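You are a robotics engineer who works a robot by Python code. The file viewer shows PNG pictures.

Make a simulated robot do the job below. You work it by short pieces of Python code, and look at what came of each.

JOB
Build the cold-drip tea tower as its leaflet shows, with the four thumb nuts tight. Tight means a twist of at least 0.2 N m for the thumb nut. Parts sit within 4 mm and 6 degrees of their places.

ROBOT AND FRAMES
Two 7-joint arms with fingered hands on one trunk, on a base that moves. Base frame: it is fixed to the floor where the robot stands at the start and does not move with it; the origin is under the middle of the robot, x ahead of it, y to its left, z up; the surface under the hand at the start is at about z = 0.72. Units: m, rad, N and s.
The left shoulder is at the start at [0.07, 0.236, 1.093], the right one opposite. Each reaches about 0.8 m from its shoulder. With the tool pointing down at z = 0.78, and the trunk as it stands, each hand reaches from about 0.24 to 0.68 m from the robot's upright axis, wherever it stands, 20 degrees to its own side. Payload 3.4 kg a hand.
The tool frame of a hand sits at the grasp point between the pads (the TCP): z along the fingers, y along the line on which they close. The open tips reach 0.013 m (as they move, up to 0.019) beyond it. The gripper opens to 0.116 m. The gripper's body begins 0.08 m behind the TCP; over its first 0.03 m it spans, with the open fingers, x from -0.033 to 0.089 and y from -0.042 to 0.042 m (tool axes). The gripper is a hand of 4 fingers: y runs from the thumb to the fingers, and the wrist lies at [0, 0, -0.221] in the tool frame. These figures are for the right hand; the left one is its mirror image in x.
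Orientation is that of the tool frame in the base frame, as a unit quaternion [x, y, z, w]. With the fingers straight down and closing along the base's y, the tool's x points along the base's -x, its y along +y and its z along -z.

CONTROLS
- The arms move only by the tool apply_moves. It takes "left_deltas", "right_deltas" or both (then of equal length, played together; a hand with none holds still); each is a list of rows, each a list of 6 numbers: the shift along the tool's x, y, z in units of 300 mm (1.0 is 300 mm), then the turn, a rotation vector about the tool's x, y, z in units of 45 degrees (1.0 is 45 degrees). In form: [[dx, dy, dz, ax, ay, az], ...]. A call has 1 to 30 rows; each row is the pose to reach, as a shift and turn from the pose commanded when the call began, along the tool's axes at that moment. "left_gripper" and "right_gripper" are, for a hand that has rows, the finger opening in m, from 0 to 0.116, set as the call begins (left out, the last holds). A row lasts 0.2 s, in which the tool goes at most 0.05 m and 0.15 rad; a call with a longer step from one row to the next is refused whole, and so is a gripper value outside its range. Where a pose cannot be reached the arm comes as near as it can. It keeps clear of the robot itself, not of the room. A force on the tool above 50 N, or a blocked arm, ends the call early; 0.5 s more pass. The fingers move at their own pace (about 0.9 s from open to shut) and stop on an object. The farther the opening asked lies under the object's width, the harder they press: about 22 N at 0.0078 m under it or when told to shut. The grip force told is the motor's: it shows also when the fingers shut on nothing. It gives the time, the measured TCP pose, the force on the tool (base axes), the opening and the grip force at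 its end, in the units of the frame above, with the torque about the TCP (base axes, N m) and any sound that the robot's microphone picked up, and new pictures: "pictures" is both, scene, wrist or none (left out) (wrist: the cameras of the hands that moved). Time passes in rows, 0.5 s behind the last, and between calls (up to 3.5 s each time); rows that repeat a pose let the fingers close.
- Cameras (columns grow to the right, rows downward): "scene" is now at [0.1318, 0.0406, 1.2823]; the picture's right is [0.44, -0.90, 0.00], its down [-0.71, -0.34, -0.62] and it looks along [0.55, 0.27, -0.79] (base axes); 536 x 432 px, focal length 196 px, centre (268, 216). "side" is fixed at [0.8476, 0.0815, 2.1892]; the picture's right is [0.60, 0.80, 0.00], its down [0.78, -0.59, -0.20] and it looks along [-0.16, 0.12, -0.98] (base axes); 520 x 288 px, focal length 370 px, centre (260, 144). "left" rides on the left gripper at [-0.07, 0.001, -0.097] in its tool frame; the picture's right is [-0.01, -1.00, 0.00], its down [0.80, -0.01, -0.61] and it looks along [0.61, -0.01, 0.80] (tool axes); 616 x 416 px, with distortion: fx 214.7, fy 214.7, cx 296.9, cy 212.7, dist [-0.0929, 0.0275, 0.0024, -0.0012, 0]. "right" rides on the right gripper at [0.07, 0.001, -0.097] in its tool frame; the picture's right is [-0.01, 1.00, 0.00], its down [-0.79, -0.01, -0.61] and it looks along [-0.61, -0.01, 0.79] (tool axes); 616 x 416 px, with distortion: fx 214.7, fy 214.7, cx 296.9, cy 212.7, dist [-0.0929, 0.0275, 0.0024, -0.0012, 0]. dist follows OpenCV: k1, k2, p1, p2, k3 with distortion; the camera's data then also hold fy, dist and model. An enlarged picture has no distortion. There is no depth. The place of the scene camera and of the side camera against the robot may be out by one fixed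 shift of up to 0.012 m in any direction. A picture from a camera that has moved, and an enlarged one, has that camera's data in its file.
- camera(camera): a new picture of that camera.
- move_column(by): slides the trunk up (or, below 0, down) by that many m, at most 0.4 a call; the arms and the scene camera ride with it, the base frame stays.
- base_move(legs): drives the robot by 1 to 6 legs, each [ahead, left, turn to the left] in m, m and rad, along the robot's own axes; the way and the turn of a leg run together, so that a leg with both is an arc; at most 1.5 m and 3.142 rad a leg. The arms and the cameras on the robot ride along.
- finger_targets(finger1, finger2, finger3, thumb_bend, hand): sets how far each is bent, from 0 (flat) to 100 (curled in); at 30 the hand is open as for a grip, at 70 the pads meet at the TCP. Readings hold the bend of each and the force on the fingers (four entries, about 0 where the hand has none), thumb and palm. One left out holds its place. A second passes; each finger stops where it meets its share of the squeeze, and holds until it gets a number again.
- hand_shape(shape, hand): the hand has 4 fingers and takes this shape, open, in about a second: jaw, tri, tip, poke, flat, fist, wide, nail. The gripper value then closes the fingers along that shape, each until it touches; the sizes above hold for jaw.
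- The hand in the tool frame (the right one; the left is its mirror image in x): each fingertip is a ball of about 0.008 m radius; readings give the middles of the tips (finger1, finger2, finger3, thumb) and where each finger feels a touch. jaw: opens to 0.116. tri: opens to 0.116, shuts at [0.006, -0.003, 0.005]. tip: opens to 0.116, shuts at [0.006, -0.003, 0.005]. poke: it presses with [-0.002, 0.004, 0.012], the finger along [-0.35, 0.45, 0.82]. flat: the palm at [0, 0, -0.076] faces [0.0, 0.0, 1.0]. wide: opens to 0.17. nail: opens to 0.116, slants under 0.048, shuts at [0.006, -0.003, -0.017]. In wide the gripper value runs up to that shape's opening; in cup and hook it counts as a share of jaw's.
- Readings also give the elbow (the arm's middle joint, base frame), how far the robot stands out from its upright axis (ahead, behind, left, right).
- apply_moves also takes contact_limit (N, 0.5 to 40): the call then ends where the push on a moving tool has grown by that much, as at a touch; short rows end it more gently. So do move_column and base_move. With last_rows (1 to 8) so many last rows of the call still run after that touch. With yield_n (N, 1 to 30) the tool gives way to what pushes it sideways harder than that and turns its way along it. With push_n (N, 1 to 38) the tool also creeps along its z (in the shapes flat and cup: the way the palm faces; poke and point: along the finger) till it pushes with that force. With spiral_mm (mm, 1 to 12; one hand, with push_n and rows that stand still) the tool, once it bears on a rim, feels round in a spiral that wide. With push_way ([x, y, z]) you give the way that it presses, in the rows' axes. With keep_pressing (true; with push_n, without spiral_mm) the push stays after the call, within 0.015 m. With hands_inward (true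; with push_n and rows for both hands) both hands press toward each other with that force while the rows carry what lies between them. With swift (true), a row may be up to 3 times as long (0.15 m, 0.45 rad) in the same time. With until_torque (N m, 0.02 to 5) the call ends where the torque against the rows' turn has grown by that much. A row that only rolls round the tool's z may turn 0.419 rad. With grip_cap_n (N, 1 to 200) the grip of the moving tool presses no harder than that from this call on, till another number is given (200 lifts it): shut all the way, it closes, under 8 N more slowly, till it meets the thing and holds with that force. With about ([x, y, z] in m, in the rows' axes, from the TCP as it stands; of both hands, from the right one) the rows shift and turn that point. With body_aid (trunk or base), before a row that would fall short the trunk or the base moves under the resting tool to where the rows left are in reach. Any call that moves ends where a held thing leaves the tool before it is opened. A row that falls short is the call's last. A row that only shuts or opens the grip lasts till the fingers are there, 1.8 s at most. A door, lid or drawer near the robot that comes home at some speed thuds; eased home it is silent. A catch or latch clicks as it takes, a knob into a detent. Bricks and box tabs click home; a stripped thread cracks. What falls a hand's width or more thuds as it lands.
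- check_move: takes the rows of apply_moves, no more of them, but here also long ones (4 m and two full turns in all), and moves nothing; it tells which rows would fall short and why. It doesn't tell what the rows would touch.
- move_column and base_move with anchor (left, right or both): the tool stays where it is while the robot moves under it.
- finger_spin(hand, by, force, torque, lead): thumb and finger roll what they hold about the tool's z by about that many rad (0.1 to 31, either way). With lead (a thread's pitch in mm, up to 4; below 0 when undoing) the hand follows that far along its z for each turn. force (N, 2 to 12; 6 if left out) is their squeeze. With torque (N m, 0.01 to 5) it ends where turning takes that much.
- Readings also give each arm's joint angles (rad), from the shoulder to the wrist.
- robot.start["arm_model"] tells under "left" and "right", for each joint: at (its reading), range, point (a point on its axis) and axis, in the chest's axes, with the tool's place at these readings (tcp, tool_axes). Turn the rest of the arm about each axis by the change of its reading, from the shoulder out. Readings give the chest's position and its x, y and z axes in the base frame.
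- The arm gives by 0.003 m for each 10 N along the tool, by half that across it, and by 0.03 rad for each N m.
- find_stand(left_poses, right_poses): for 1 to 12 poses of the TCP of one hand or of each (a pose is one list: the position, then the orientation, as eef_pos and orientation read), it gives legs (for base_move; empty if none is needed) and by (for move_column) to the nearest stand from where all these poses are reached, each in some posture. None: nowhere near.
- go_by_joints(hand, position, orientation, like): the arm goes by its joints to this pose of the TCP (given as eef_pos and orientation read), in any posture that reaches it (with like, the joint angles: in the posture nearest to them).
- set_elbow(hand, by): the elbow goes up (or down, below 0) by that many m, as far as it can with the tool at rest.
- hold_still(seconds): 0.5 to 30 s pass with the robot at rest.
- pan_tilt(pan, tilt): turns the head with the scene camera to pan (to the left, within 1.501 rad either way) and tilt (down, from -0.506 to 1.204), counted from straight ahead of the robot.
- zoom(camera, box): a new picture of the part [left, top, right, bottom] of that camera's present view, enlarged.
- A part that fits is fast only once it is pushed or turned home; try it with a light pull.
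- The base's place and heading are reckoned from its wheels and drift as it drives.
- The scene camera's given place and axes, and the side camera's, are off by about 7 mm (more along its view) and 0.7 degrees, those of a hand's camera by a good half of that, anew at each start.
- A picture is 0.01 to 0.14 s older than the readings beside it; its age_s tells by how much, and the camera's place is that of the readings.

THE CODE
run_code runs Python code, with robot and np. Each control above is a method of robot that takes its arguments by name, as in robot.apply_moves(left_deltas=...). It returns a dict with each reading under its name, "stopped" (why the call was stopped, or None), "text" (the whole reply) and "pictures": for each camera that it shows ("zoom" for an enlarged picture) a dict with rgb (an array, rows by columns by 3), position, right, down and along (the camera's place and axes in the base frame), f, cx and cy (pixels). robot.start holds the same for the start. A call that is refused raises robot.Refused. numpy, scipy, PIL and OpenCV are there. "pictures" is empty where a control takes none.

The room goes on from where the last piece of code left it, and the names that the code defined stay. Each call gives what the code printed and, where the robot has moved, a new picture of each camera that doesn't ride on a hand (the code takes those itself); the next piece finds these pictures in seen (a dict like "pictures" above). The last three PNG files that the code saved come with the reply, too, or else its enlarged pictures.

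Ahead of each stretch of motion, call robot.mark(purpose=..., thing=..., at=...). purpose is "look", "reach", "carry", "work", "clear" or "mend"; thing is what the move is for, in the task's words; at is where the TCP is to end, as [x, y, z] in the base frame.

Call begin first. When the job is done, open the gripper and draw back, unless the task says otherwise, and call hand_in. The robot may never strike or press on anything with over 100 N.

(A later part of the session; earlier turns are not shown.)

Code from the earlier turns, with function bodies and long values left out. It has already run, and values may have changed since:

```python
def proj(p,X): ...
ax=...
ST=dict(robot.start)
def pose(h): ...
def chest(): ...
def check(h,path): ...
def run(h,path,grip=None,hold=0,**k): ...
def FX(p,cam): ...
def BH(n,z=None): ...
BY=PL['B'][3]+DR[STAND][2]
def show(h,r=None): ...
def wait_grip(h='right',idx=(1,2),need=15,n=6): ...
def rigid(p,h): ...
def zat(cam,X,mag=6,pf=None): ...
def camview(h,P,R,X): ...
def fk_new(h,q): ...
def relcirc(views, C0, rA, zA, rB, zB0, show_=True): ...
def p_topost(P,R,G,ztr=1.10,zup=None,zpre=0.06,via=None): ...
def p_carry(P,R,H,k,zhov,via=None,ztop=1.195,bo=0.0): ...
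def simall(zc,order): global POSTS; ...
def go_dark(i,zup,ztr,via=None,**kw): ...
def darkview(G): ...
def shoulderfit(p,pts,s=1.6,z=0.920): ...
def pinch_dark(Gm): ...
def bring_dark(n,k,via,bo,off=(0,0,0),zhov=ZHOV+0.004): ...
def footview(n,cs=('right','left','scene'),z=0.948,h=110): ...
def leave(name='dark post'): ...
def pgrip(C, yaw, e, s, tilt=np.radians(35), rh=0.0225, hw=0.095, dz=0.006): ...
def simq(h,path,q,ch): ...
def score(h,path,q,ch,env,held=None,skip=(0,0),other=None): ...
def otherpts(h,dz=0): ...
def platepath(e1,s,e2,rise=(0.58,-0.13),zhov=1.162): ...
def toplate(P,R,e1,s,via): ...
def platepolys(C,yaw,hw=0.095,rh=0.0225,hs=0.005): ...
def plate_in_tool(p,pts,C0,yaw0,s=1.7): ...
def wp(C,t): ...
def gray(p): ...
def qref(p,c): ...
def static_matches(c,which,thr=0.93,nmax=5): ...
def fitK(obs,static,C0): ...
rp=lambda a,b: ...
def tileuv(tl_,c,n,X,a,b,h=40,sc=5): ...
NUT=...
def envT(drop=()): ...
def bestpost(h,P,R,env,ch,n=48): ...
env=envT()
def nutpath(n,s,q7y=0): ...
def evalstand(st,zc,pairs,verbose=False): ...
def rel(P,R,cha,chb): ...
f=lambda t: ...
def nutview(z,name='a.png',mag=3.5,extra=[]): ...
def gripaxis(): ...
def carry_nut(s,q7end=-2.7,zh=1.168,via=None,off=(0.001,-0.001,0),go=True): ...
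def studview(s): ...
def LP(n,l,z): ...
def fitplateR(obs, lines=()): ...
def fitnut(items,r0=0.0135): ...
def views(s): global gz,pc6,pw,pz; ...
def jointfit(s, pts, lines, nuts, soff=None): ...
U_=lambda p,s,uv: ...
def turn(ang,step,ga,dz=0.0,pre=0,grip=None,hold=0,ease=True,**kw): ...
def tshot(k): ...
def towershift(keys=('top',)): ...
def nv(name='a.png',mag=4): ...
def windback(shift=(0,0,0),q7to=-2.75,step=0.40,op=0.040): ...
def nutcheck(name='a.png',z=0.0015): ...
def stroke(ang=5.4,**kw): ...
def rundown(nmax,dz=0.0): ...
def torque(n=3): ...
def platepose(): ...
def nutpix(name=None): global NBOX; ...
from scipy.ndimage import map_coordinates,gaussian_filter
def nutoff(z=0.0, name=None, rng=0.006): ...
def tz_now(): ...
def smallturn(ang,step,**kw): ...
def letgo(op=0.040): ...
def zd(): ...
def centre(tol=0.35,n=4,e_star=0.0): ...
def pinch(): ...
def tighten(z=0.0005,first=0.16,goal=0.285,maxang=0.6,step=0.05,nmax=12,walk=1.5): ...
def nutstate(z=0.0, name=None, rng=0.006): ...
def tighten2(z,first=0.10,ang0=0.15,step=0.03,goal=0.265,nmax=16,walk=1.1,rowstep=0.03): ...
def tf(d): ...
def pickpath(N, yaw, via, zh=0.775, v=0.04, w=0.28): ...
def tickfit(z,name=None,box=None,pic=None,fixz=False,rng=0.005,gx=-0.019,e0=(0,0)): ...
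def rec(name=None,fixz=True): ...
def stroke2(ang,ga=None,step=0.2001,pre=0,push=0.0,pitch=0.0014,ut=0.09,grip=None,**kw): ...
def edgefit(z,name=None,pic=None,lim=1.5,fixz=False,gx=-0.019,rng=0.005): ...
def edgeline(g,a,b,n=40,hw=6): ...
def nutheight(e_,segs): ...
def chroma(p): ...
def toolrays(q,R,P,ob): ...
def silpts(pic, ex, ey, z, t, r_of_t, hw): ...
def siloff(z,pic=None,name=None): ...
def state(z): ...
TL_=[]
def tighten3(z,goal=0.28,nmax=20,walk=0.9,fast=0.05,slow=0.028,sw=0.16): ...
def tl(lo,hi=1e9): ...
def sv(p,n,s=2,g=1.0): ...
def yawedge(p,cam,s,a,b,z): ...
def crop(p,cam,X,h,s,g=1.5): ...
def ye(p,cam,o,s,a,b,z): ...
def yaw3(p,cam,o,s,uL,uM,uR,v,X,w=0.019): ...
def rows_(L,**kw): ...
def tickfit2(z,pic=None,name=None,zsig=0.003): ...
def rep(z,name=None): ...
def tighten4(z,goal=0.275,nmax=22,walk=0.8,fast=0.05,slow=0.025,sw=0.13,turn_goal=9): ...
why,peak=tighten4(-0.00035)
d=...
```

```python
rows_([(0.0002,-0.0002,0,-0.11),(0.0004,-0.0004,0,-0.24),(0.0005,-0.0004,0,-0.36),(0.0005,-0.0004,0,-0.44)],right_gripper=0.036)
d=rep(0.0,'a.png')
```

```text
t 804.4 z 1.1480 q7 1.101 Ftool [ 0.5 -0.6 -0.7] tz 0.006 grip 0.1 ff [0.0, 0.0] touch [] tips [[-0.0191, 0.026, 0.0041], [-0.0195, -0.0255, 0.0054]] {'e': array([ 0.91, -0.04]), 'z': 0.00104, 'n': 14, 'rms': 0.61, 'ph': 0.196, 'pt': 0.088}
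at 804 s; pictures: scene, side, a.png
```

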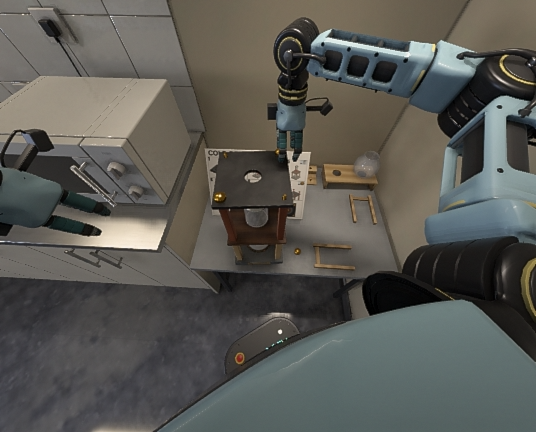

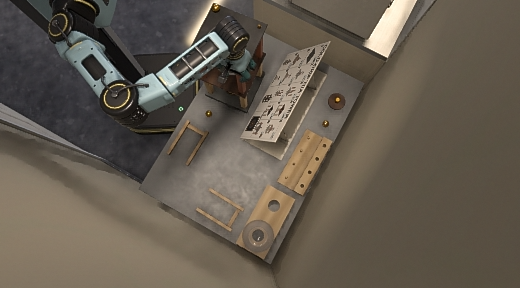

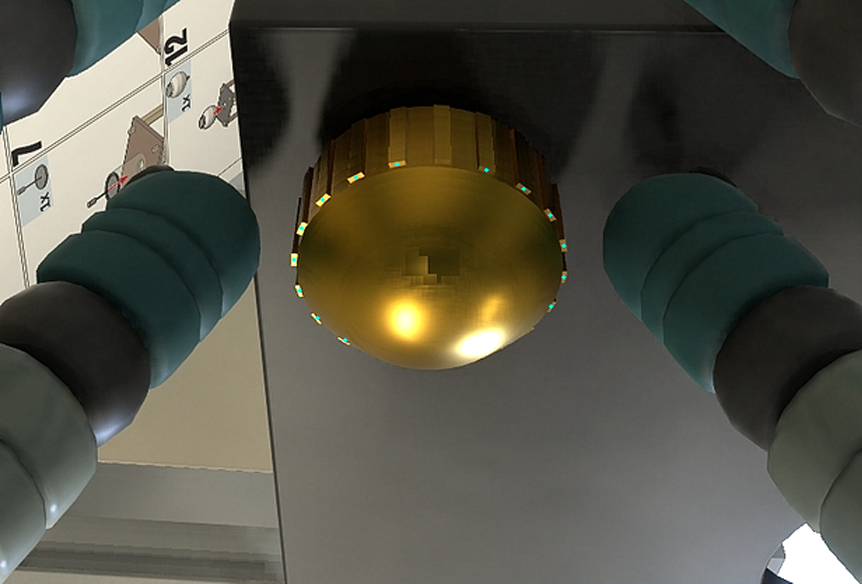

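```python
rows_([(0.0004,0,0,0)]); d=rep(0.001)
if abs(d['e'][0]-0.5)<0.5:
    rows_([(0,0,0,0)],right_gripper=0.0); wait_grip(need=18.0,n=3); d=rep(d['z'],'a.png'); print(tf(tickfit(0.001,fixz=True)))
```

```text
t 804.9 z 1.1467 q7 1.101 Ftool [-0.3 -0.4  0.5] tz 0.024 grip 0.1 ff [0.1, 0.0] touch [] tips [[-0.0191, 0.026, 0.0041], [-0.0195, -0.0255, 0.0054]] {'e': array([0.38, 0.17]), 'z': 0.00047, 'n': 14, 'rms': 0.69, 'ph': 0.197, 'pt': 0.09} 
t 810.0 z 1.1462 q7 1.101 Ftool [ 0.2 -0.4  0.5] tz 0.030 grip 22.2 ff [19.9, 20.3] touch [[-0.0186, 0.014, 0.0041], [-0.0177, -0.0117, 0.0038]] tips [[-0.0195, 0.0193, 0.0039], [-0.02, -0.0169, 0.0039]] {'e': array([0.66, 0.76]), 'z': -0.00049, 'n': 10, 'rms': 0.57, 'ph': 0.2, 'pt': 0.092} 
{'e': array([-0.52,  0.78]), 'z': 0.001, 'n': 7, 'rms': 1.15, 'ph': 0.198, 'pt': 0.09}
at 812 s; pictures: scene, side, a.png
```

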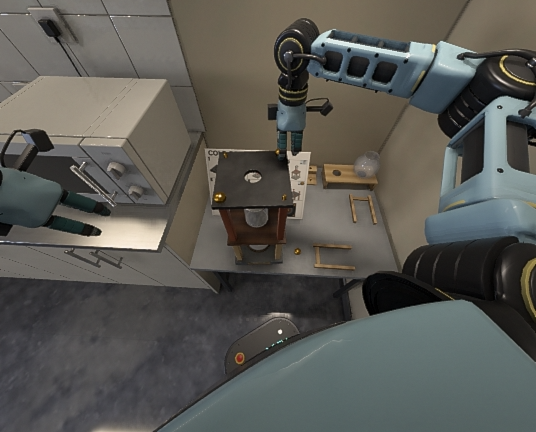

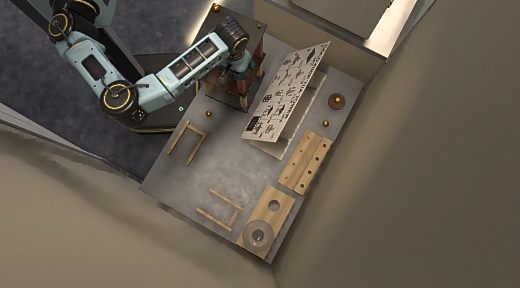

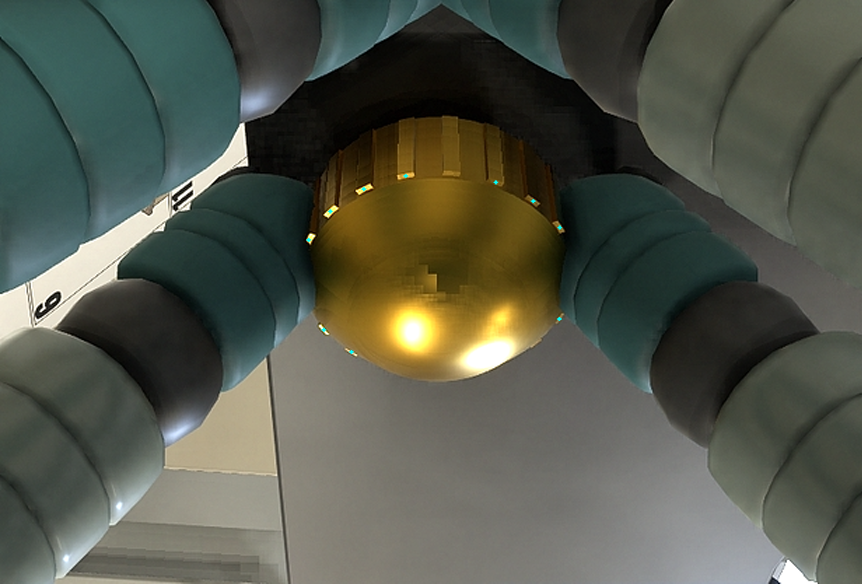

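```python
why,peak=tighten4(-0.0005,fast=0.04,slow=0.022,walk=0.9); print(why,peak)
if why in('walk','drop'): letgo(); d=rep(0.0,'a.png'); print(towershift(('top','base')))
```

```text
q7 1.134 tz 0.132 turned 0.000 slip -0.034 pt 0.058 e [0.97 0.82] 0.58 F [0.5 0.9 3.4] ff [20.5, 20.3]  
  q7 1.155 tz 0.133 turned 0.007 slip -0.049 pt 0.043 e [0.7  0.85] 0.47 F [ 0.3 -0.3  1.6] ff [20.6, 21.1]  
  q7 1.187 tz 0.189 turned 0.017 slip -0.065 pt 0.027 e [0.66 0.83] 0.59 F [-0.2 -1.   0.9] ff [21.1, 21.6]  
  q7 1.201 tz 0.205 turned 0.021 slip -0.080 pt 0.012 e [0.73 0.87] 0.47 F [0.1 0.6 0.8] ff [21.9, 21.4]  
  q7 1.225 tz 0.256 turned 0.038 slip -0.084 pt 0.008 e [0.75 0.86] 0.46 F [ 1.4 -0.6  1.4] ff [21.9, 21.7]  
  q7 1.246 tz 0.212 turned 0.054 slip -0.085 pt 0.007 e [0.76 0.86] 0.27 F [ 0.3 -0.2  1.1] ff [21.8, 21.9]  
  q7 1.271 tz 0.215 turned 0.078 slip -0.088 pt 0.004 e [0.73 0.88] 0.33 F [ 0.6 -0.5  0. ] ff [21.9, 22.1]  
  q7 1.299 tz 0.213 turned 0.101 slip -0.087 pt 0.005 e [0.77 0.82] 0.26 F [-0.1 -0.3  1.2] ff [21.9, 22.0]  
  q7 1.318 tz 0.226 turned 0.116 slip -0.092 pt 0.000 e [0.96 0.86] 0.42 F [0.3 0.4 3.4] ff [21.8, 21.9]  
  q7 1.339 tz 0.251 turned 0.135 slip -0.095 pt 0.311 e [0.88 0.91] 0.28 F [ 0.9 -0.2  1.7] ff [22.3, 21.8]  
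  q7 1.361 tz 0.231 turned 0.149 slip -0.099 pt 0.307 e [0.82 0.87] 0.25 F [ 0.5 -1.2 -0.6] ff [22.2, 22.3]  
  q7 1.386 tz 0.225 turned 0.174 slip -0.101 pt 0.305 e [0.8  0.88] 0.23 F [0.5 0.5 0.7] ff [22.7, 22.0]  
  q7 1.408 tz 0.268 turned 0.188 slip -0.105 pt 0.301 e [1.   0.87] 0.4 F [0.3 0.2 2.6] ff [22.4, 22.0]  
  q7 1.433 tz 0.256 turned 0.206 slip -0.111 pt 0.295 e [0.77 0.93] 0.35 F [-1.   0.4  1.5] ff [22.4, 22.5]  
  q7 1.466 tz 0.011 turned 0.188 slip -0.159 pt 0.247 e [-2.01  0.94] 0.72 F [ 0.7 -0.1  0.5] ff [19.5, 19.7]  
walk 0.2498351025210047
t 838.5 z 1.1483 q7 1.466 Ftool [ 0.3 -0.1  0.6] tz 0.017 grip 0.1 ff [0.1, 0.0] touch [] tips [[-0.0188, 0.0293, 0.0045], [-0.0185, -0.0272, 0.0043]] {'e': array([-0.75,  0.79]), 'z': 0.00103, 'n': 16, 'rms': 0.49, 'ph': 0.077, 'pt': -0.066} 
{'base': [0.0, -0.0]}
at 839 s; pictures: scene, side, a.png
```

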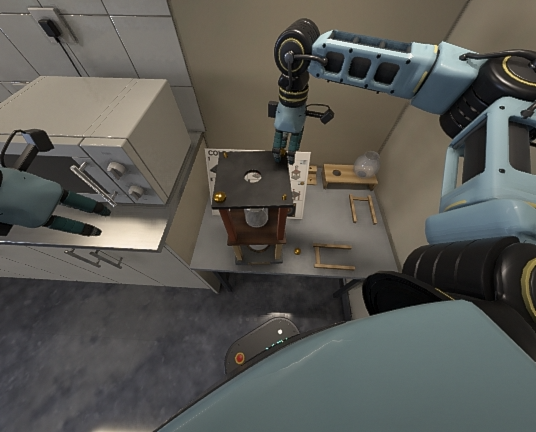

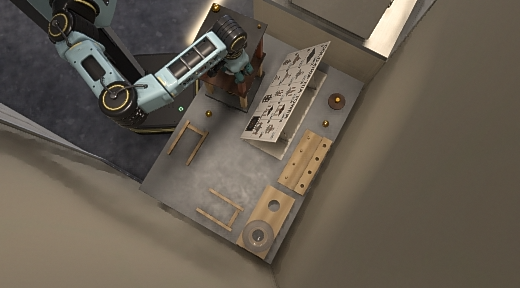

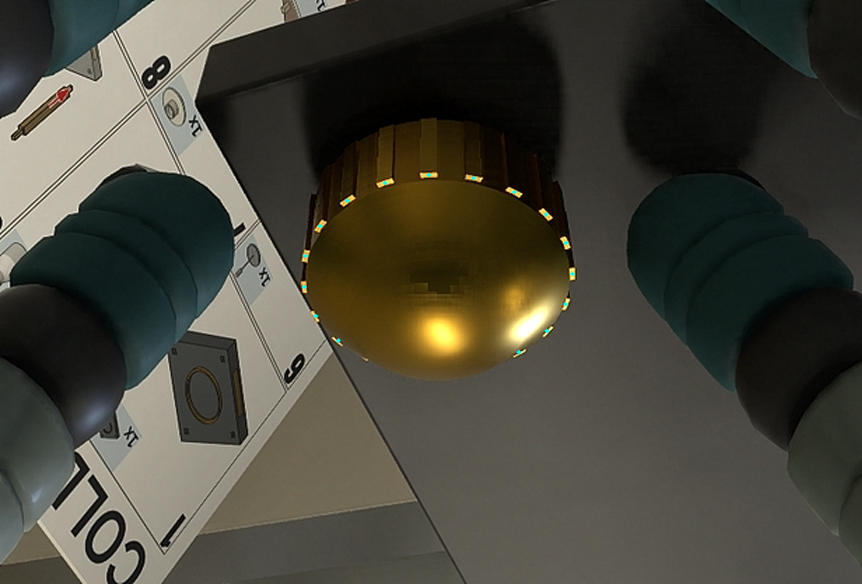

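```python
def postfit(s,z0,z1,cam,p=None,w0=0.019,name=None,zfoot=None):
    # fit centre, yaw (and width) of an upright square post to its three visible long edges and its foot
    Xc=BH(s,(z0+z1)/2); p=zat(cam,Xc,6) if p is None else p; q=FX(p,cam); C=np.asarray(q['position']); im=np.asarray(p['rgb']).astype(float); g=[gaussian_filter(np.log(im[...,k]+12),0.6) for k in range(3)]
    def corners(v): return [np.r_[BH(s)[:2]+v[:2]+(Rz(BY+v[2])@np.array([a,b,0]))[:2]*v[3]/2] for a,b in ((1,1),(1,-1),(-1,-1),(-1,1))]
    v=np.array([0,0,0,w0]); K=corners(v); far=int(np.argmax([np.linalg.norm(k-C[:2]) for k in K])); vis=[(far+i)%4 for i in (1,2,3)]
    zz=np.linspace(z0,z1,25); d=BH(s)[:2]-C[:2]; d/=np.linalg.norm(d); nn=np.array([-d[1],d[0]]); ss=np.linspace(-0.022,0.022,441)
    pr=np.zeros((3,len(ss)))
    for z in zz:
        uv=proj(q,np.c_[BH(s)[:2]+ss[:,None]*nn,np.full(len(ss),z)])-0.5
        for k in range(3): pr[k]+=map_coordinates(g[k],uv[:,::-1].T,order=1)/len(zz)
    gr=np.linalg.norm(np.gradient(pr,axis=1),axis=0); return ss,gr,[float((K[i]-BH(s)[:2])@nn) for i in vis],np.degrees(np.arctan2(d[1],d[0])-BY),p
import matplotlib; matplotlib.use('Agg')
import matplotlib.pyplot as plt
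fig,ax=plt.subplots(4,1,figsize=(11,9))
for a,(s,z0,z1,cam) in zip(ax,(('br',0.935,0.965,'side'),('br',0.76,0.80,'side'),('fl',0.94,1.0,'scene'),('fr',0.94,1.0,'scene'))):
    ss,gr,k,az,p=postfit(s,z0,z1,cam); a.plot(ss*1000,gr); [a.axvline(x_*1000,c='r') for x_ in k]; a.set_title('%s %s az %.1f'%(s,cam,az)); a.grid()
fig.tight_layout(); fig.savefig('a.png')
```

```text
Traceback (most recent call last):
  File "code274", line 13, in <module>
    import matplotlib; matplotlib.use('Agg')
    ^^^^^^^^^^^^^^^^^
ModuleNotFoundError: No module named 'matplotlib'
at 839 s; pictures: none, as the robot has not moved
```

```python
from scipy.signal import find_peaks
def postyaw(s,z0,z1,cam,p=None,verbose=True):
    ss,gr,k,az,p=postfit(s,z0,z1,cam,p); pk,_=find_peaks(gr,height=0.06*gr.max(),distance=12); out=[]
    for i in pk:
        lo,hi=max(0,i-8),min(len(ss),i+9); W=np.clip(gr[lo:hi]-0.5*gr[i],0,None); out.append(((W@ss[lo:hi])/W.sum(),gr[i]))
    k=np.sort(k); best=None
    for a in out:
        for b in out:
            for c in out:
                if a[0]<b[0]<c[0] and abs((c[0]-a[0])-(k[2]-k[0]))<0.003 and abs((b[0]-a[0])-(k[1]-k[0]))<0.004:
                    sc=np.log(a[1])+np.log(b[1])+np.log(c[1])
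                    if best is None or sc>best[0]: best=(sc,a[0],b[0],c[0])
    if best is None: print(s,cam,'no edges',[(round(a*1000,1),round(b,3)) for a,b in out],k); return None
    _,a,b,c=best; th=np.degrees(np.arctan2(c-b,b-a)); th0=np.degrees(np.arctan2(k[2]-k[1],k[1]-k[0])); w_=np.hypot(c-b,b-a)
    # sign: turn the model by a degree
    d=np.array([np.cos(np.radians(az)+BY),np.sin(np.radians(az)+BY)]); nn=np.array([-d[1],d[0]])
    def thm(y):
        K=[(Rz(BY+y)@np.array([a_,b_,0]))[:2] for a_,b_ in ((1,1),(1,-1),(-1,-1),(-1,1))]; K.pop(int(np.argmax([k_@d for k_ in K]))); e=np.sort([k_@nn for k_ in K]); return np.degrees(np.arctan2(e[2]-e[1],e[1]-e[0]))
    sg=(thm(0.01)-thm(0))/np.degrees(0.01); y=(th-th0)/sg
    if verbose: print(s,'%.2f'%z0,cam,'yaw %.1f'%y,'width %.1f'%(w_*1000),'shift across %.1f'%(((a+c)/2-(k[0]+k[2])/2)*1000),'faces %.1f %.1f'%((b-a)*1000,(c-b)*1000))
    return y
for s,z0,z1,cam in (('br',0.935,0.965,'side'),('br',0.76,0.80,'side'),('fl',0.94,1.0,'scene'),('fl',0.94,1.0,'left'),('fl',0.76,0.80,'scene'),('fl',0.76,0.80,'left'),('fr',0.94,1.0,'scene'),('fr',0.76,0.80,'scene'),('fr',0.935,0.96,'side'),('fr',0.76,0.80,'side'),('bl',0.935,0.95,'side'),('bl',0.76,0.80,'side')): postyaw(s,z0,z1,cam)
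```

```text
br 0.94 side yaw -5.6 width 19.6 shift across -0.0 faces 11.8 15.7
br 0.76 side yaw -1.0 width 19.5 shift across 0.0 faces 10.4 16.5
fl 0.94 scene yaw -6.2 width 19.1 shift across -1.2 faces 8.4 17.2
fl 0.94 left yaw -2.5 width 19.9 shift across 2.4 faces 5.8 19.0
fl 0.76 scene yaw -4.9 width 19.2 shift across -0.8 faces 8.0 17.5
fl 0.76 left yaw 0.4 width 19.8 shift across 2.9 faces 4.8 19.2
fr 0.94 scene yaw 0.5 width 19.7 shift across -1.5 faces 19.4 3.5
fr 0.76 scene yaw 3.0 width 19.1 shift across -1.5 faces 18.6 4.2
fr 0.94 side yaw -1.0 width 19.4 shift across -0.0 faces 13.9 13.6
fr 0.76 side yaw -1.2 width 19.2 shift across 0.1 faces 13.8 13.4
bl 0.94 side yaw 0.5 width 19.5 shift across -0.5 faces 7.7 17.9
bl 0.76 side yaw 12.0 width 21.4 shift across -4.7 faces 4.4 20.9
at 839 s; pictures: 1496_zoom.png, 1498_zoom.png, 1500_zoom.png
```

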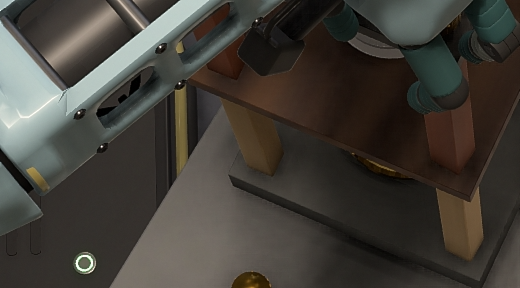

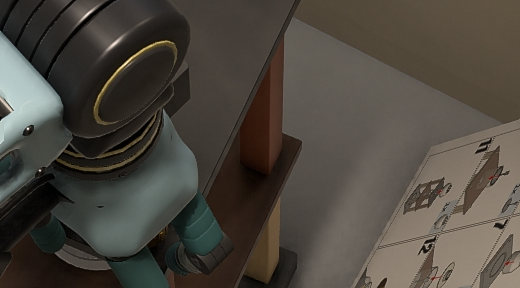

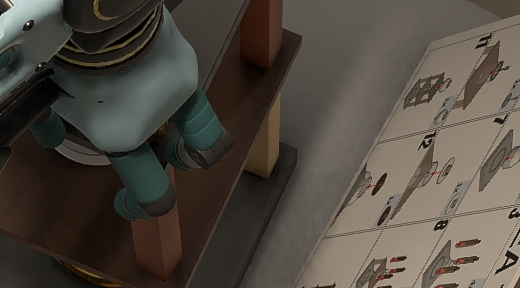

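```python
robot.mark(purpose='work',thing='back-right dark post',at=[float(x_) for x_ in pose('right')[0]])
rows_([(-0.0014,0.0006,0.0003,0),(-0.0014,0.0006,0.0003,0),(-0.0014,0.0006,0.0003,0),(-0.0014,0.0006,0.0003,0)],right_gripper=0.0,grip_cap_n=9); d=rep(0.0); postyaw('br',0.935,0.965,'side')
rows_([(0,0,0,-0.025*k) for k in (1,2,3,4)],until_torque=0.1); d=rep(0.0,'a.png'); postyaw('br',0.935,0.965,'side'); postyaw('br',0.76,0.80,'side')
```

```text
t 839.9 z 1.1468 q7 1.470 Ftool [-0.1  0.3 -0.2] tz -0.003 grip 0.1 ff [0.2, 0.1] touch [] tips [[-0.0185, 0.0223, 0.0054], [-0.0189, -0.0207, 0.0046]] {'e': array([1.83, 0.23]), 'z': 0.0003, 'n': 16, 'rms': 0.59, 'ph': 0.077, 'pt': -0.066} 
br 0.94 side yaw -5.5 width 19.6 shift across 0.1 faces 11.7 15.7
t 841.5 z 1.1475 q7 1.361 Ftool [-0.5 -0.5  1.2] tz -0.046 grip 9.1 ff [8.5, 8.4] touch [[-0.0194, 0.0133, 0.005], [-0.018, -0.0132, 0.0041]] tips [[-0.019, 0.0184, 0.0051], [-0.0189, -0.0183, 0.0041]] {'e': array([1.56, 0.08]), 'z': 0.00039, 'n': 12, 'rms': 0.35, 'ph': 0.071, 'pt': 0.026} 
br 0.94 side yaw -5.7 width 19.6 shift across 0.1 faces 11.8 15.7
br 0.76 side yaw -1.3 width 19.4 shift across 0.1 faces 10.5 16.4
at 842 s; pictures: scene, side, a.png
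```

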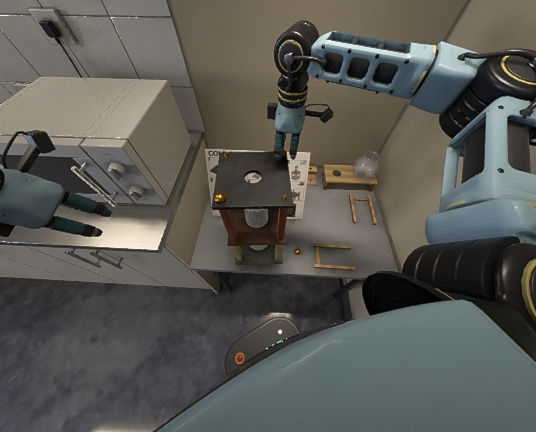

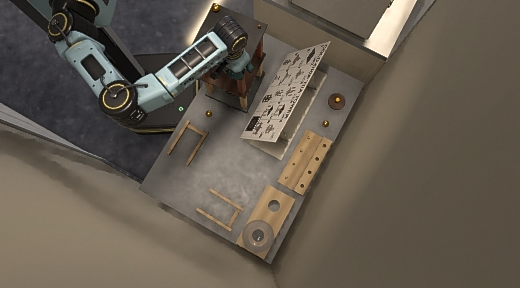

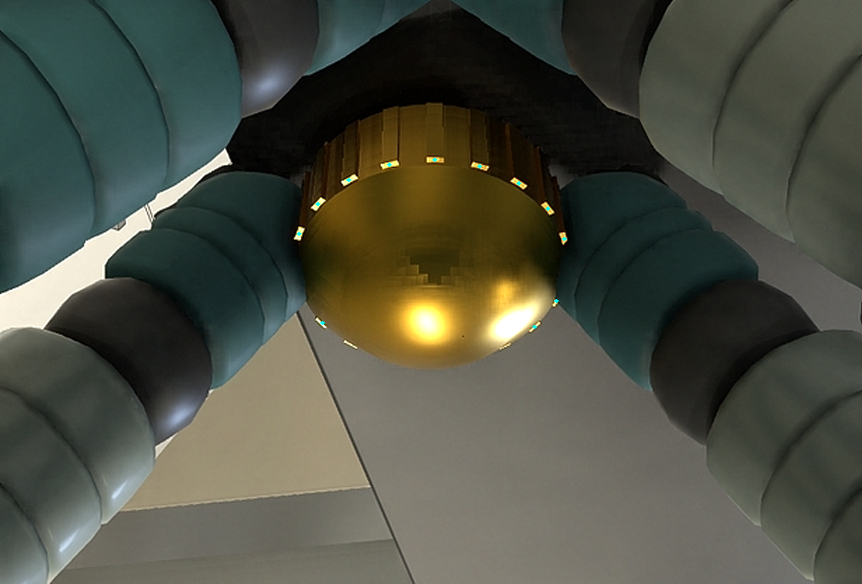

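```python
rows_([(0,0,0,0),(0.0004,0,0,0.07),(0.0006,0,0,0.14)],right_gripper=0.034); d=rep(0.001)
rows_([(0,0,0,0)],right_gripper=0.0,grip_cap_n=15); wait_grip(need=12,n=3); d=rep(0.0); z_=d['z']
for k in range(6):
    rows_([(0,0,0,-0.0125),(0,0,0,-0.025)]); d=tickfit(z_,fixz=True); t=tz_now(); y=postyaw('br',0.935,0.965,'side',verbose=False); print('q7 %.3f tz %.3f'%(ST['right_joint angles'][6],t),tf(d),'post %.1f'%y)
    if (t<-0.13) or y>-2 or abs(d['e'][0])>2.5 or d['pt']>-0.02: break
```

```text
t 843.2 z 1.1476 q7 1.513 Ftool [-0.4  0.6  0.4] tz -0.035 grip 0.0 ff [0.1, 0.1] touch [] tips [[-0.0186, 0.0248, 0.0051], [-0.0191, -0.0254, 0.0053]] {'e': array([ 1.27, -0.3 ]), 'z': 0.00058, 'n': 16, 'rms': 0.54, 'ph': 0.076, 'pt': -0.11} 
t 848.3 z 1.1472 q7 1.513 Ftool [-0.7  0.4  0.8] tz 0.013 grip 15.4 ff [12.7, 12.3] touch [[-0.0167, 0.0134, 0.0033], [-0.0166, -0.0147, 0.0044]] tips [[-0.0193, 0.0179, 0.0036], [-0.0186, -0.0185, 0.0043]] {'e': array([ 2.5 , -0.77]), 'z': 3e-05, 'n': 11, 'rms': 0.33, 'ph': 0.075, 'pt': -0.107} 
q7 1.491 tz 0.012 {'e': array([ 2.5, -0.8]), 'z': 3e-05, 'n': 7, 'rms': 0.21, 'ph': 0.075, 'pt': -0.089} post -5.7
q7 1.463 tz -0.028 {'e': array([ 2.33, -0.83]), 'z': 3e-05, 'n': 7, 'rms': 0.19, 'ph': 0.071, 'pt': -0.066} post -5.4
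q7 1.438 tz -0.076 {'e': array([ 2.26, -0.93]), 'z': 3e-05, 'n': 7, 'rms': 0.2, 'ph': 0.073, 'pt': -0.039} post -5.4
q7 1.408 tz -0.019 {'e': array([ 1.74, -0.9 ]), 'z': 3e-05, 'n': 7, 'rms': 0.15, 'ph': 0.072, 'pt': -0.014} post -5.4
at 859 s; pictures: scene, side, 1527_zoom.png, 1529_zoom.png, 1531_zoom.png
```

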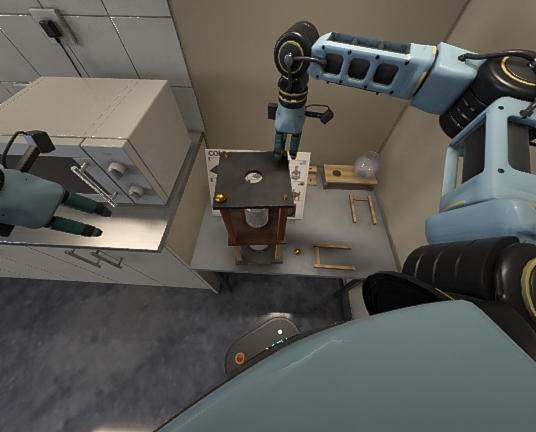

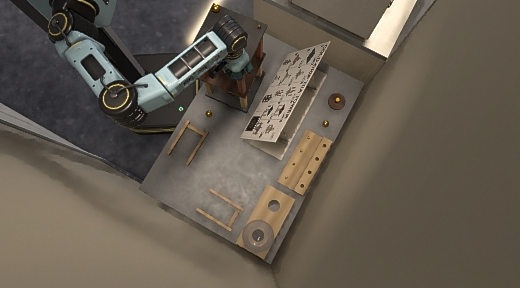

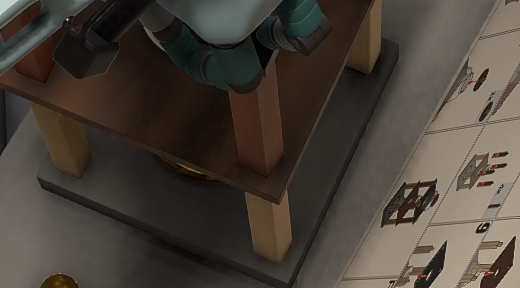

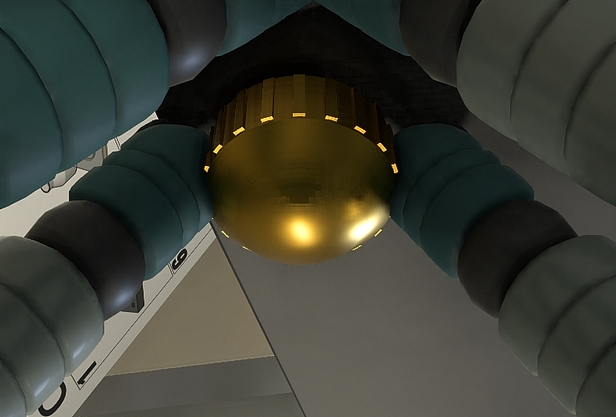

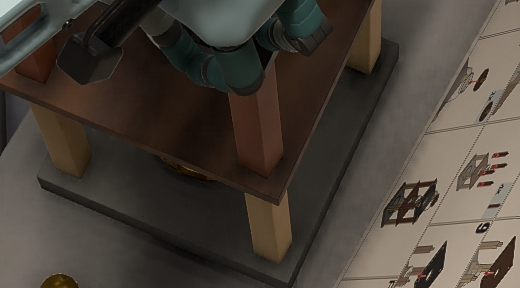

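```python
rows_([(0,0,0,0),(0.0006,-0.0003,0,0.07),(0.0011,-0.0005,0,0.13)],right_gripper=0.034); d=rep(0.001)
if abs(d['e'][0]-0.1)>0.4: rows_([((d['e'][0]-0.1)*0.0008,0,0,0)]); d=rep(0.001)
rows_([(0,0,0,0)],right_gripper=0.0,grip_cap_n=200); wait_grip(need=17,n=3); d=rep(0.0); z_=d['z']; ts=[]
for k in range(7):
    rows_([(0,0,0,-0.0125),(0,0,0,-0.025)]); d=tickfit(z_,fixz=True); t=tz_now(); ts.append(t); y=postyaw('br',0.935,0.965,'side',verbose=False); print('q7 %.3f tz %.3f'%(ST['right_joint angles'][6],t),tf(d),'post %.1f'%y,ST['right_finger forces'][1:3])
    if np.mean(ts[-2:])<-0.14 or y>-2 or abs(d['e'][0])>2.2 or 0.1>d['pt']>-0.01: break
```

```text
t 862.8 z 1.1474 q7 1.539 Ftool [0.3 0.2 0.2] tz -0.002 grip 0.1 ff [0.0, 0.0] touch [] tips [[-0.0189, 0.0246, 0.0036], [-0.0193, -0.0252, 0.0048]] {'e': array([ 0.03, -0.15]), 'z': 0.00077, 'n': 15, 'rms': 0.49, 'ph': 0.075, 'pt': -0.139} 
t 868.0 z 1.1471 q7 1.539 Ftool [0.7 0.  0.8] tz 0.035 grip 22.4 ff [18.7, 18.4] touch [[-0.0201, 0.0134, 0.0037], [-0.0202, -0.0134, 0.0044]] tips [[-0.0183, 0.0189, 0.0039], [-0.0189, -0.0173, 0.004]] {'e': array([-1.19,  0.43]), 'z': 0.00011, 'n': 11, 'rms': 0.62, 'ph': 0.067, 'pt': -0.144} 
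q7 1.517 tz -0.017 {'e': array([-1.31,  0.48]), 'z': 0.00011, 'n': 8, 'rms': 1.13, 'ph': 0.072, 'pt': -0.119} post -5.3 [18.5, 18.2]
q7 1.492 tz -0.051 {'e': array([-1.77,  0.57]), 'z': 0.00011, 'n': 7, 'rms': 0.21, 'ph': 0.07, 'pt': -0.099} post -5.3 [18.2, 18.7]
q7 1.466 tz -0.071 {'e': array([-2.02,  0.66]), 'z': 0.00011, 'n': 7, 'rms': 0.23, 'ph': 0.067, 'pt': -0.076} post -5.1 [18.0, 18.5]
q7 1.438 tz -0.054 {'e': array([-2.3 ,  0.72]), 'z': 0.00011, 'n': 7, 'rms': 0.32, 'ph': 0.061, 'pt': -0.057} post -5.0 [18.0, 18.4]
at 871 s; pictures: scene, side, 1548_zoom.png, 1550_zoom.png, 1552_zoom.png
```

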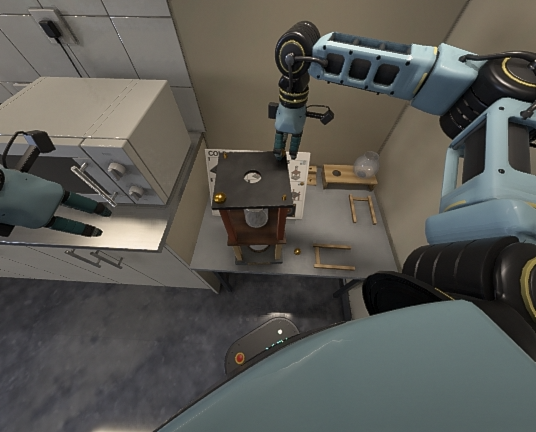

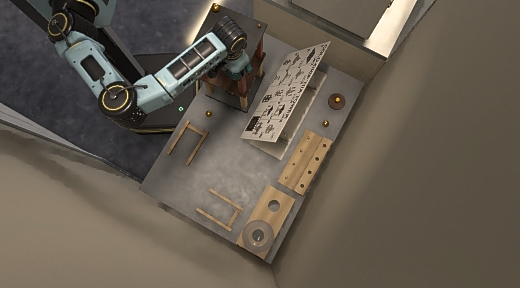

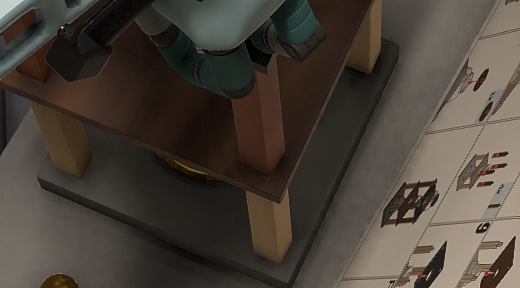

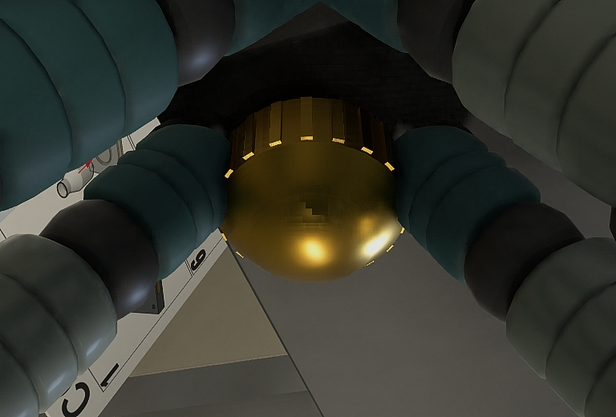

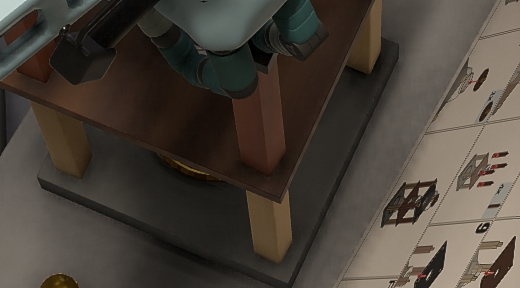

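```python
rows_([(0,0,0,0),(-0.0003,0,0,0.1),(-0.0005,0,0,0.2),(-0.0005,0,0,0.29)],right_gripper=0.034); d=rep(0.001,'a.png'); postyaw('br',0.935,0.965,'side'); print(siloff(0.0007),tf(edgefit(0.0007,lim=1.6)))
```

```text
t 872.6 z 1.1479 q7 1.738 Ftool [ 1.   0.2 -0.3] tz 0.048 grip 0.0 ff [0.1, 0.0] touch [] tips [[-0.0184, 0.0259, 0.0051], [-0.0192, -0.025, 0.0053]] {'e': array([0.19, 0.18]), 'z': 0.00073, 'n': 13, 'rms': 0.47, 'ph': 0.07, 'pt': -0.017} 
br 0.94 side yaw -5.4 width 19.6 shift across -0.1 faces 11.7 15.7
(array([0.21, 0.2 ]), 0.57) {'e': array([1.92, 0.33]), 'z': -0.00085, 'n': 87, 'mad': 1.27, 'Z': 1.1487}
at 873 s; pictures: scene, side, a.png
```

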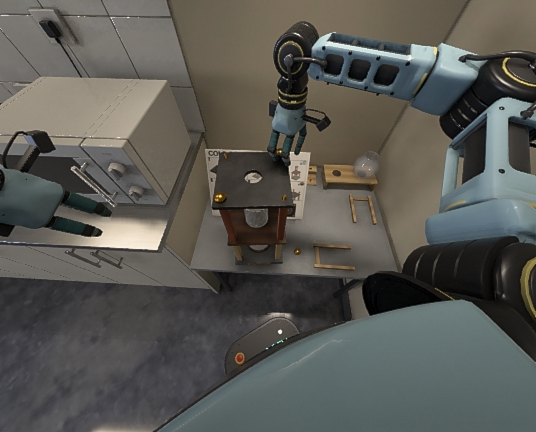

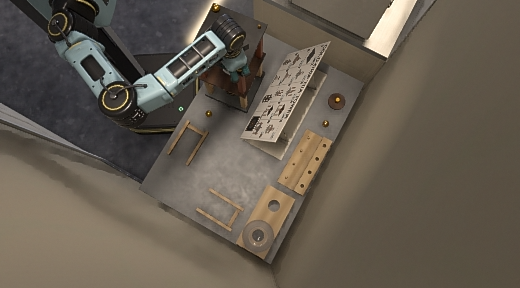

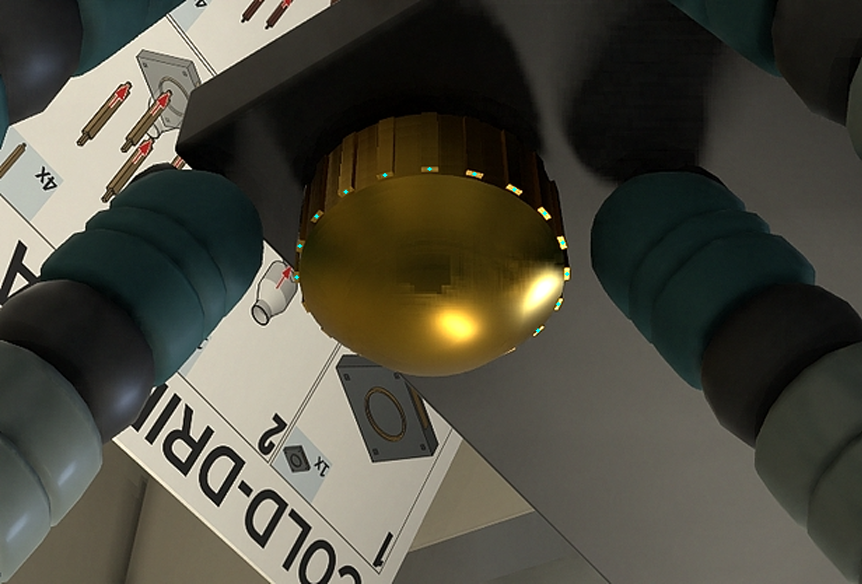

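```python
rows_([(-0.0004,0,0,0)],right_gripper=0.0); wait_grip(need=17,n=3); d=rep(0.0); z_=-0.0002; ts=[]
for k in range(8):
    rows_([(0,0,0,-0.0125),(0,0,0,-0.025)]); d=tickfit(z_,fixz=True); t=tz_now(); ts.append(t); y=postyaw('br',0.935,0.965,'side',verbose=False); e=siloff(z_,d['pic'])[0]; print('q7 %.3f tz %.3f'%(ST['right_joint angles'][6],t),tf(d),e,'post %.1f'%y,ST['right_finger forces'][1:3])
    if np.mean(ts[-2:])<-0.135 or y>-2 or abs(e[0]-0.65)>2.0: break
```

```text
t 875.0 z 1.1477 q7 1.735 Ftool [-0.5  0.2  1. ] tz -0.022 grip 22.5 ff [19.5, 19.4] touch [[-0.0178, 0.0124, 0.0039], [-0.0186, -0.0134, 0.0039]] tips [[-0.0193, 0.0172, 0.0045], [-0.0192, -0.0162, 0.0037]] {'e': array([1.31, 0.32]), 'z': 6e-05, 'n': 8, 'rms': 0.55, 'ph': 0.069, 'pt': -0.017} 
q7 1.717 tz -0.060 {'e': array([1.63, 0.28]), 'z': -0.0002, 'n': 7, 'rms': 0.7, 'ph': 0.072, 'pt': 0.006} [1.77 0.28] post -5.2 [19.5, 19.5]
q7 1.695 tz -0.079 {'e': array([1.5 , 0.19]), 'z': -0.0002, 'n': 7, 'rms': 0.47, 'ph': 0.066, 'pt': 0.027} [1.72 0.22] post -5.5 [19.4, 20.0]
q7 1.669 tz -0.138 {'e': array([1.57, 0.29]), 'z': -0.0002, 'n': 7, 'rms': 0.39, 'ph': 0.059, 'pt': 0.04} [1.75 0.29] post -5.3 [19.9, 19.9]
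q7 1.648 tz -0.198 {'e': array([1.52, 0.26]), 'z': -0.0002, 'n': 7, 'rms': 0.51, 'ph': 0.056, 'pt': 0.056} [1.68 0.23] post -5.3 [19.8, 20.5]
at 878 s; pictures: scene, side, 1574_zoom.png, 1576_zoom.png, 1578_zoom.png
```

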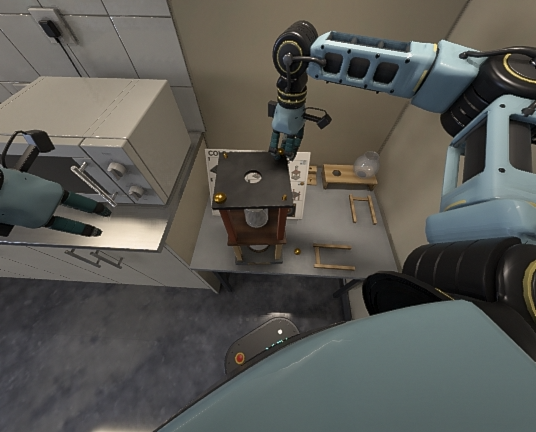

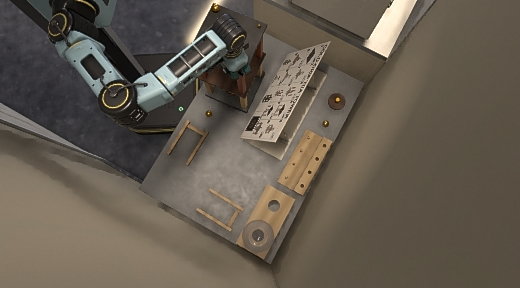

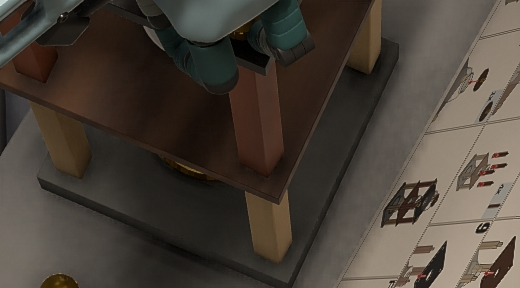

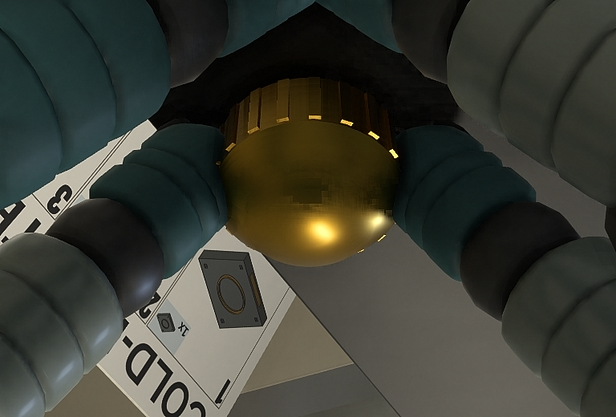

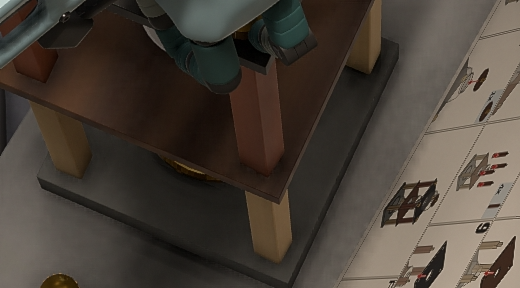

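```python
robot.mark(purpose='clear',thing='back-right thumb nut',at=[float(x_) for x_ in pose('right')[0]+[0,0,0.004]])
rows_([(0,0,0,0.03),(0,0,-0.004,0.04)],right_gripper=0.040,grip_cap_n=14); d=rep(0.004,'a.png'); postyaw('br',0.935,0.965,'side')
NC=NUT['C']+np.array([0.001,-0.001,0]); q0=np.array(ST['right_joint angles'])
for yaw in (1.6,2.0,2.4,2.7):
    pth=pickpath(NC,yaw,[(0.52,0.0,1.185,0.25),(0.48,-0.05,1.12,0.5),(0.435,-0.04,0.97,0.85)],zh=0.772,w=0.13)
    P_,R_=pth[-1]; rs,qe=score('right',pth+[(P_-[0,0,0.037],R_)],q0,chest(),{k:v for k,v in env.items() if k!='table'},skip=(2,0),other=otherpts('left')); print(yaw,len(pth),rs,qe.round(2))
```

```text
t 879.0 z 1.1510 q7 1.681 Ftool [-0.5  0.1 -0.5] tz 0.039 grip 0.1 ff [0.0, 0.1] touch [] tips [[-0.0193, 0.0293, 0.0048], [-0.0183, -0.0288, 0.0048]] {'e': array([1.12, 0.54]), 'z': 0.00454, 'n': 13, 'rms': 0.52, 'ph': 0.066, 'pt': 0.035} 
br 0.94 side yaw -5.3 width 19.6 shift across -0.0 faces 11.7 15.8
1.6 17 {'arm': 0.036, 'hand': 0.023, 'mar': 0.233, 'self': 0.143, 'err': 0.0, 'other': 0.329} [ 1.19  0.89 -2.32  1.59 -2.06  0.57  2.02]
2.0 17 {'arm': 0.038, 'hand': 0.021, 'mar': 0.24, 'self': 0.143, 'err': 0.0, 'other': 0.329} [ 1.19  0.89 -2.32  1.57 -2.02  0.56  1.57]
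2.4 17 {'arm': 0.037, 'hand': 0.022, 'mar': 0.246, 'self': 0.143, 'err': 0.0, 'other': 0.329} [ 1.19  0.89 -2.31  1.54 -1.98  0.56  1.13]
2.7 17 {'arm': 0.035, 'hand': 0.022, 'mar': 0.244, 'self': 0.142, 'err': 0.0, 'other': 0.329} [ 1.18  0.88 -2.3   1.52 -1.95  0.57  0.8 ]
at 879 s; pictures: scene, side, a.png
```

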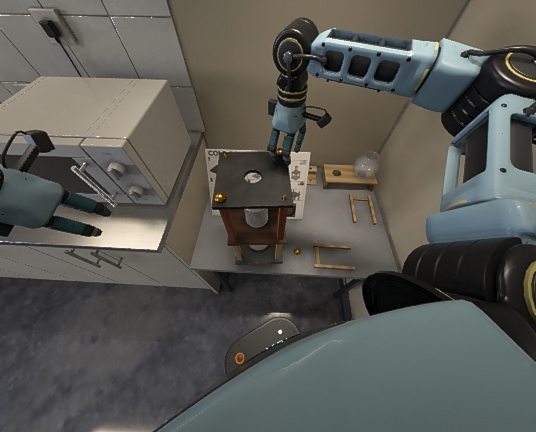

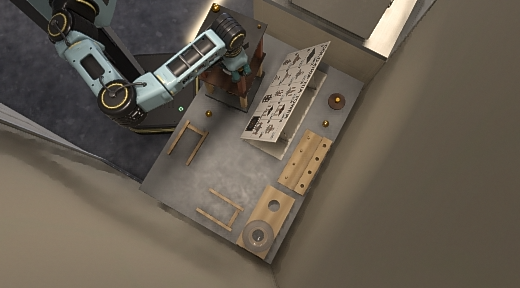

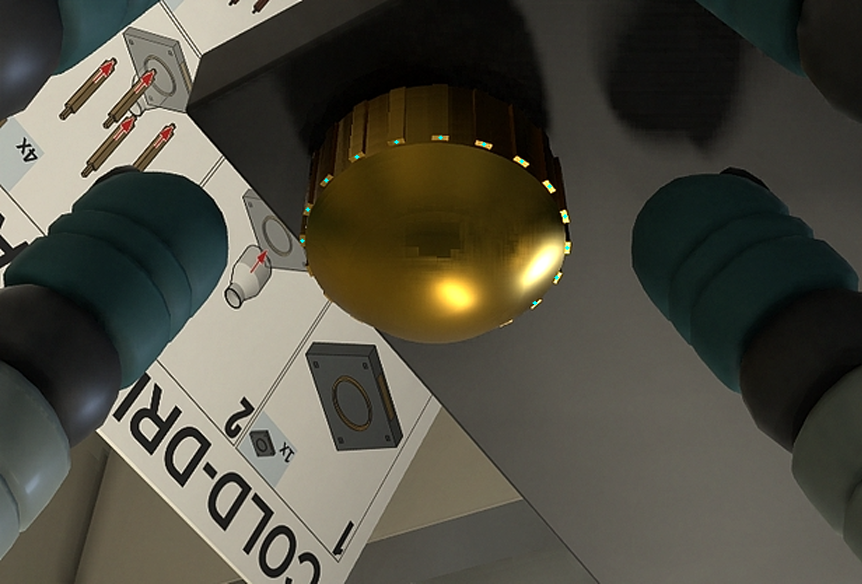

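```python
pth=pickpath(NC,2.4,[(0.52,0.0,1.185,0.25),(0.48,-0.05,1.12,0.5),(0.435,-0.04,0.97,0.85)],zh=0.772,w=0.13,v=0.035)
rs,qe=score('right',pth,q0,chest(),env,skip=(2,1),other=otherpts('left')); c=check('right',pth); print(len(pth),rs,qe.round(2),c)
if rs['arm']>0.02 and rs['hand']>0.015 and rs['mar']>0.05 and 'every row' in c:
    robot.mark(purpose='reach',thing='thumb nut',at=[float(x_) for x_ in pth[-1][0]-[0,0,0.037]])
    run('right',pth); show('right'); print(pose('right')[0]-pth[-1][0])
    P,R=pose('right'); pz=zat('right',P+R@np.array([-0.019,0,0.037]),5); pic=(P,R,rigid(pz,'right')); d=tickfit(P[2]-0.7350,pic=pic,name='a.png',fixz=True); print(tf(d))
```

```text
19 {'arm': 0.04, 'hand': 0.022, 'mar': 0.24, 'self': 0.152, 'err': 0.0, 'other': 0.329} [ 1.29  0.99 -2.31  1.69 -2.    0.65  1.13] every row is in reach
right t=883.9 stop: None | P [0.3956 0.1572 0.7714] tb [ 0.4251 -0.022   0.7714] z [-0.007 -0.002 -1.   ] yaw 2.401 F [-0.3, 0.0, -0.2] T [-0.01, 0.02, 0.01] gap 0.0396 ff [0.0, 0.0, 0.0, 0.0, 0.1, 0.0] q [ 1.16  1.04 -2.13  1.7  -2.03  0.72  1.08] elbow [ 0.38 -0.21  1.23] chestz 1.3079 []
[-0.0022 -0.0002 -0.0006]
{'e': array([ 0.73, -2.91]), 'z': 0.0364, 'n': 8, 'rms': 1.1, 'ph': 0.272, 'pt': 0.159}
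at 884 s; pictures: scene, side, a.png
```

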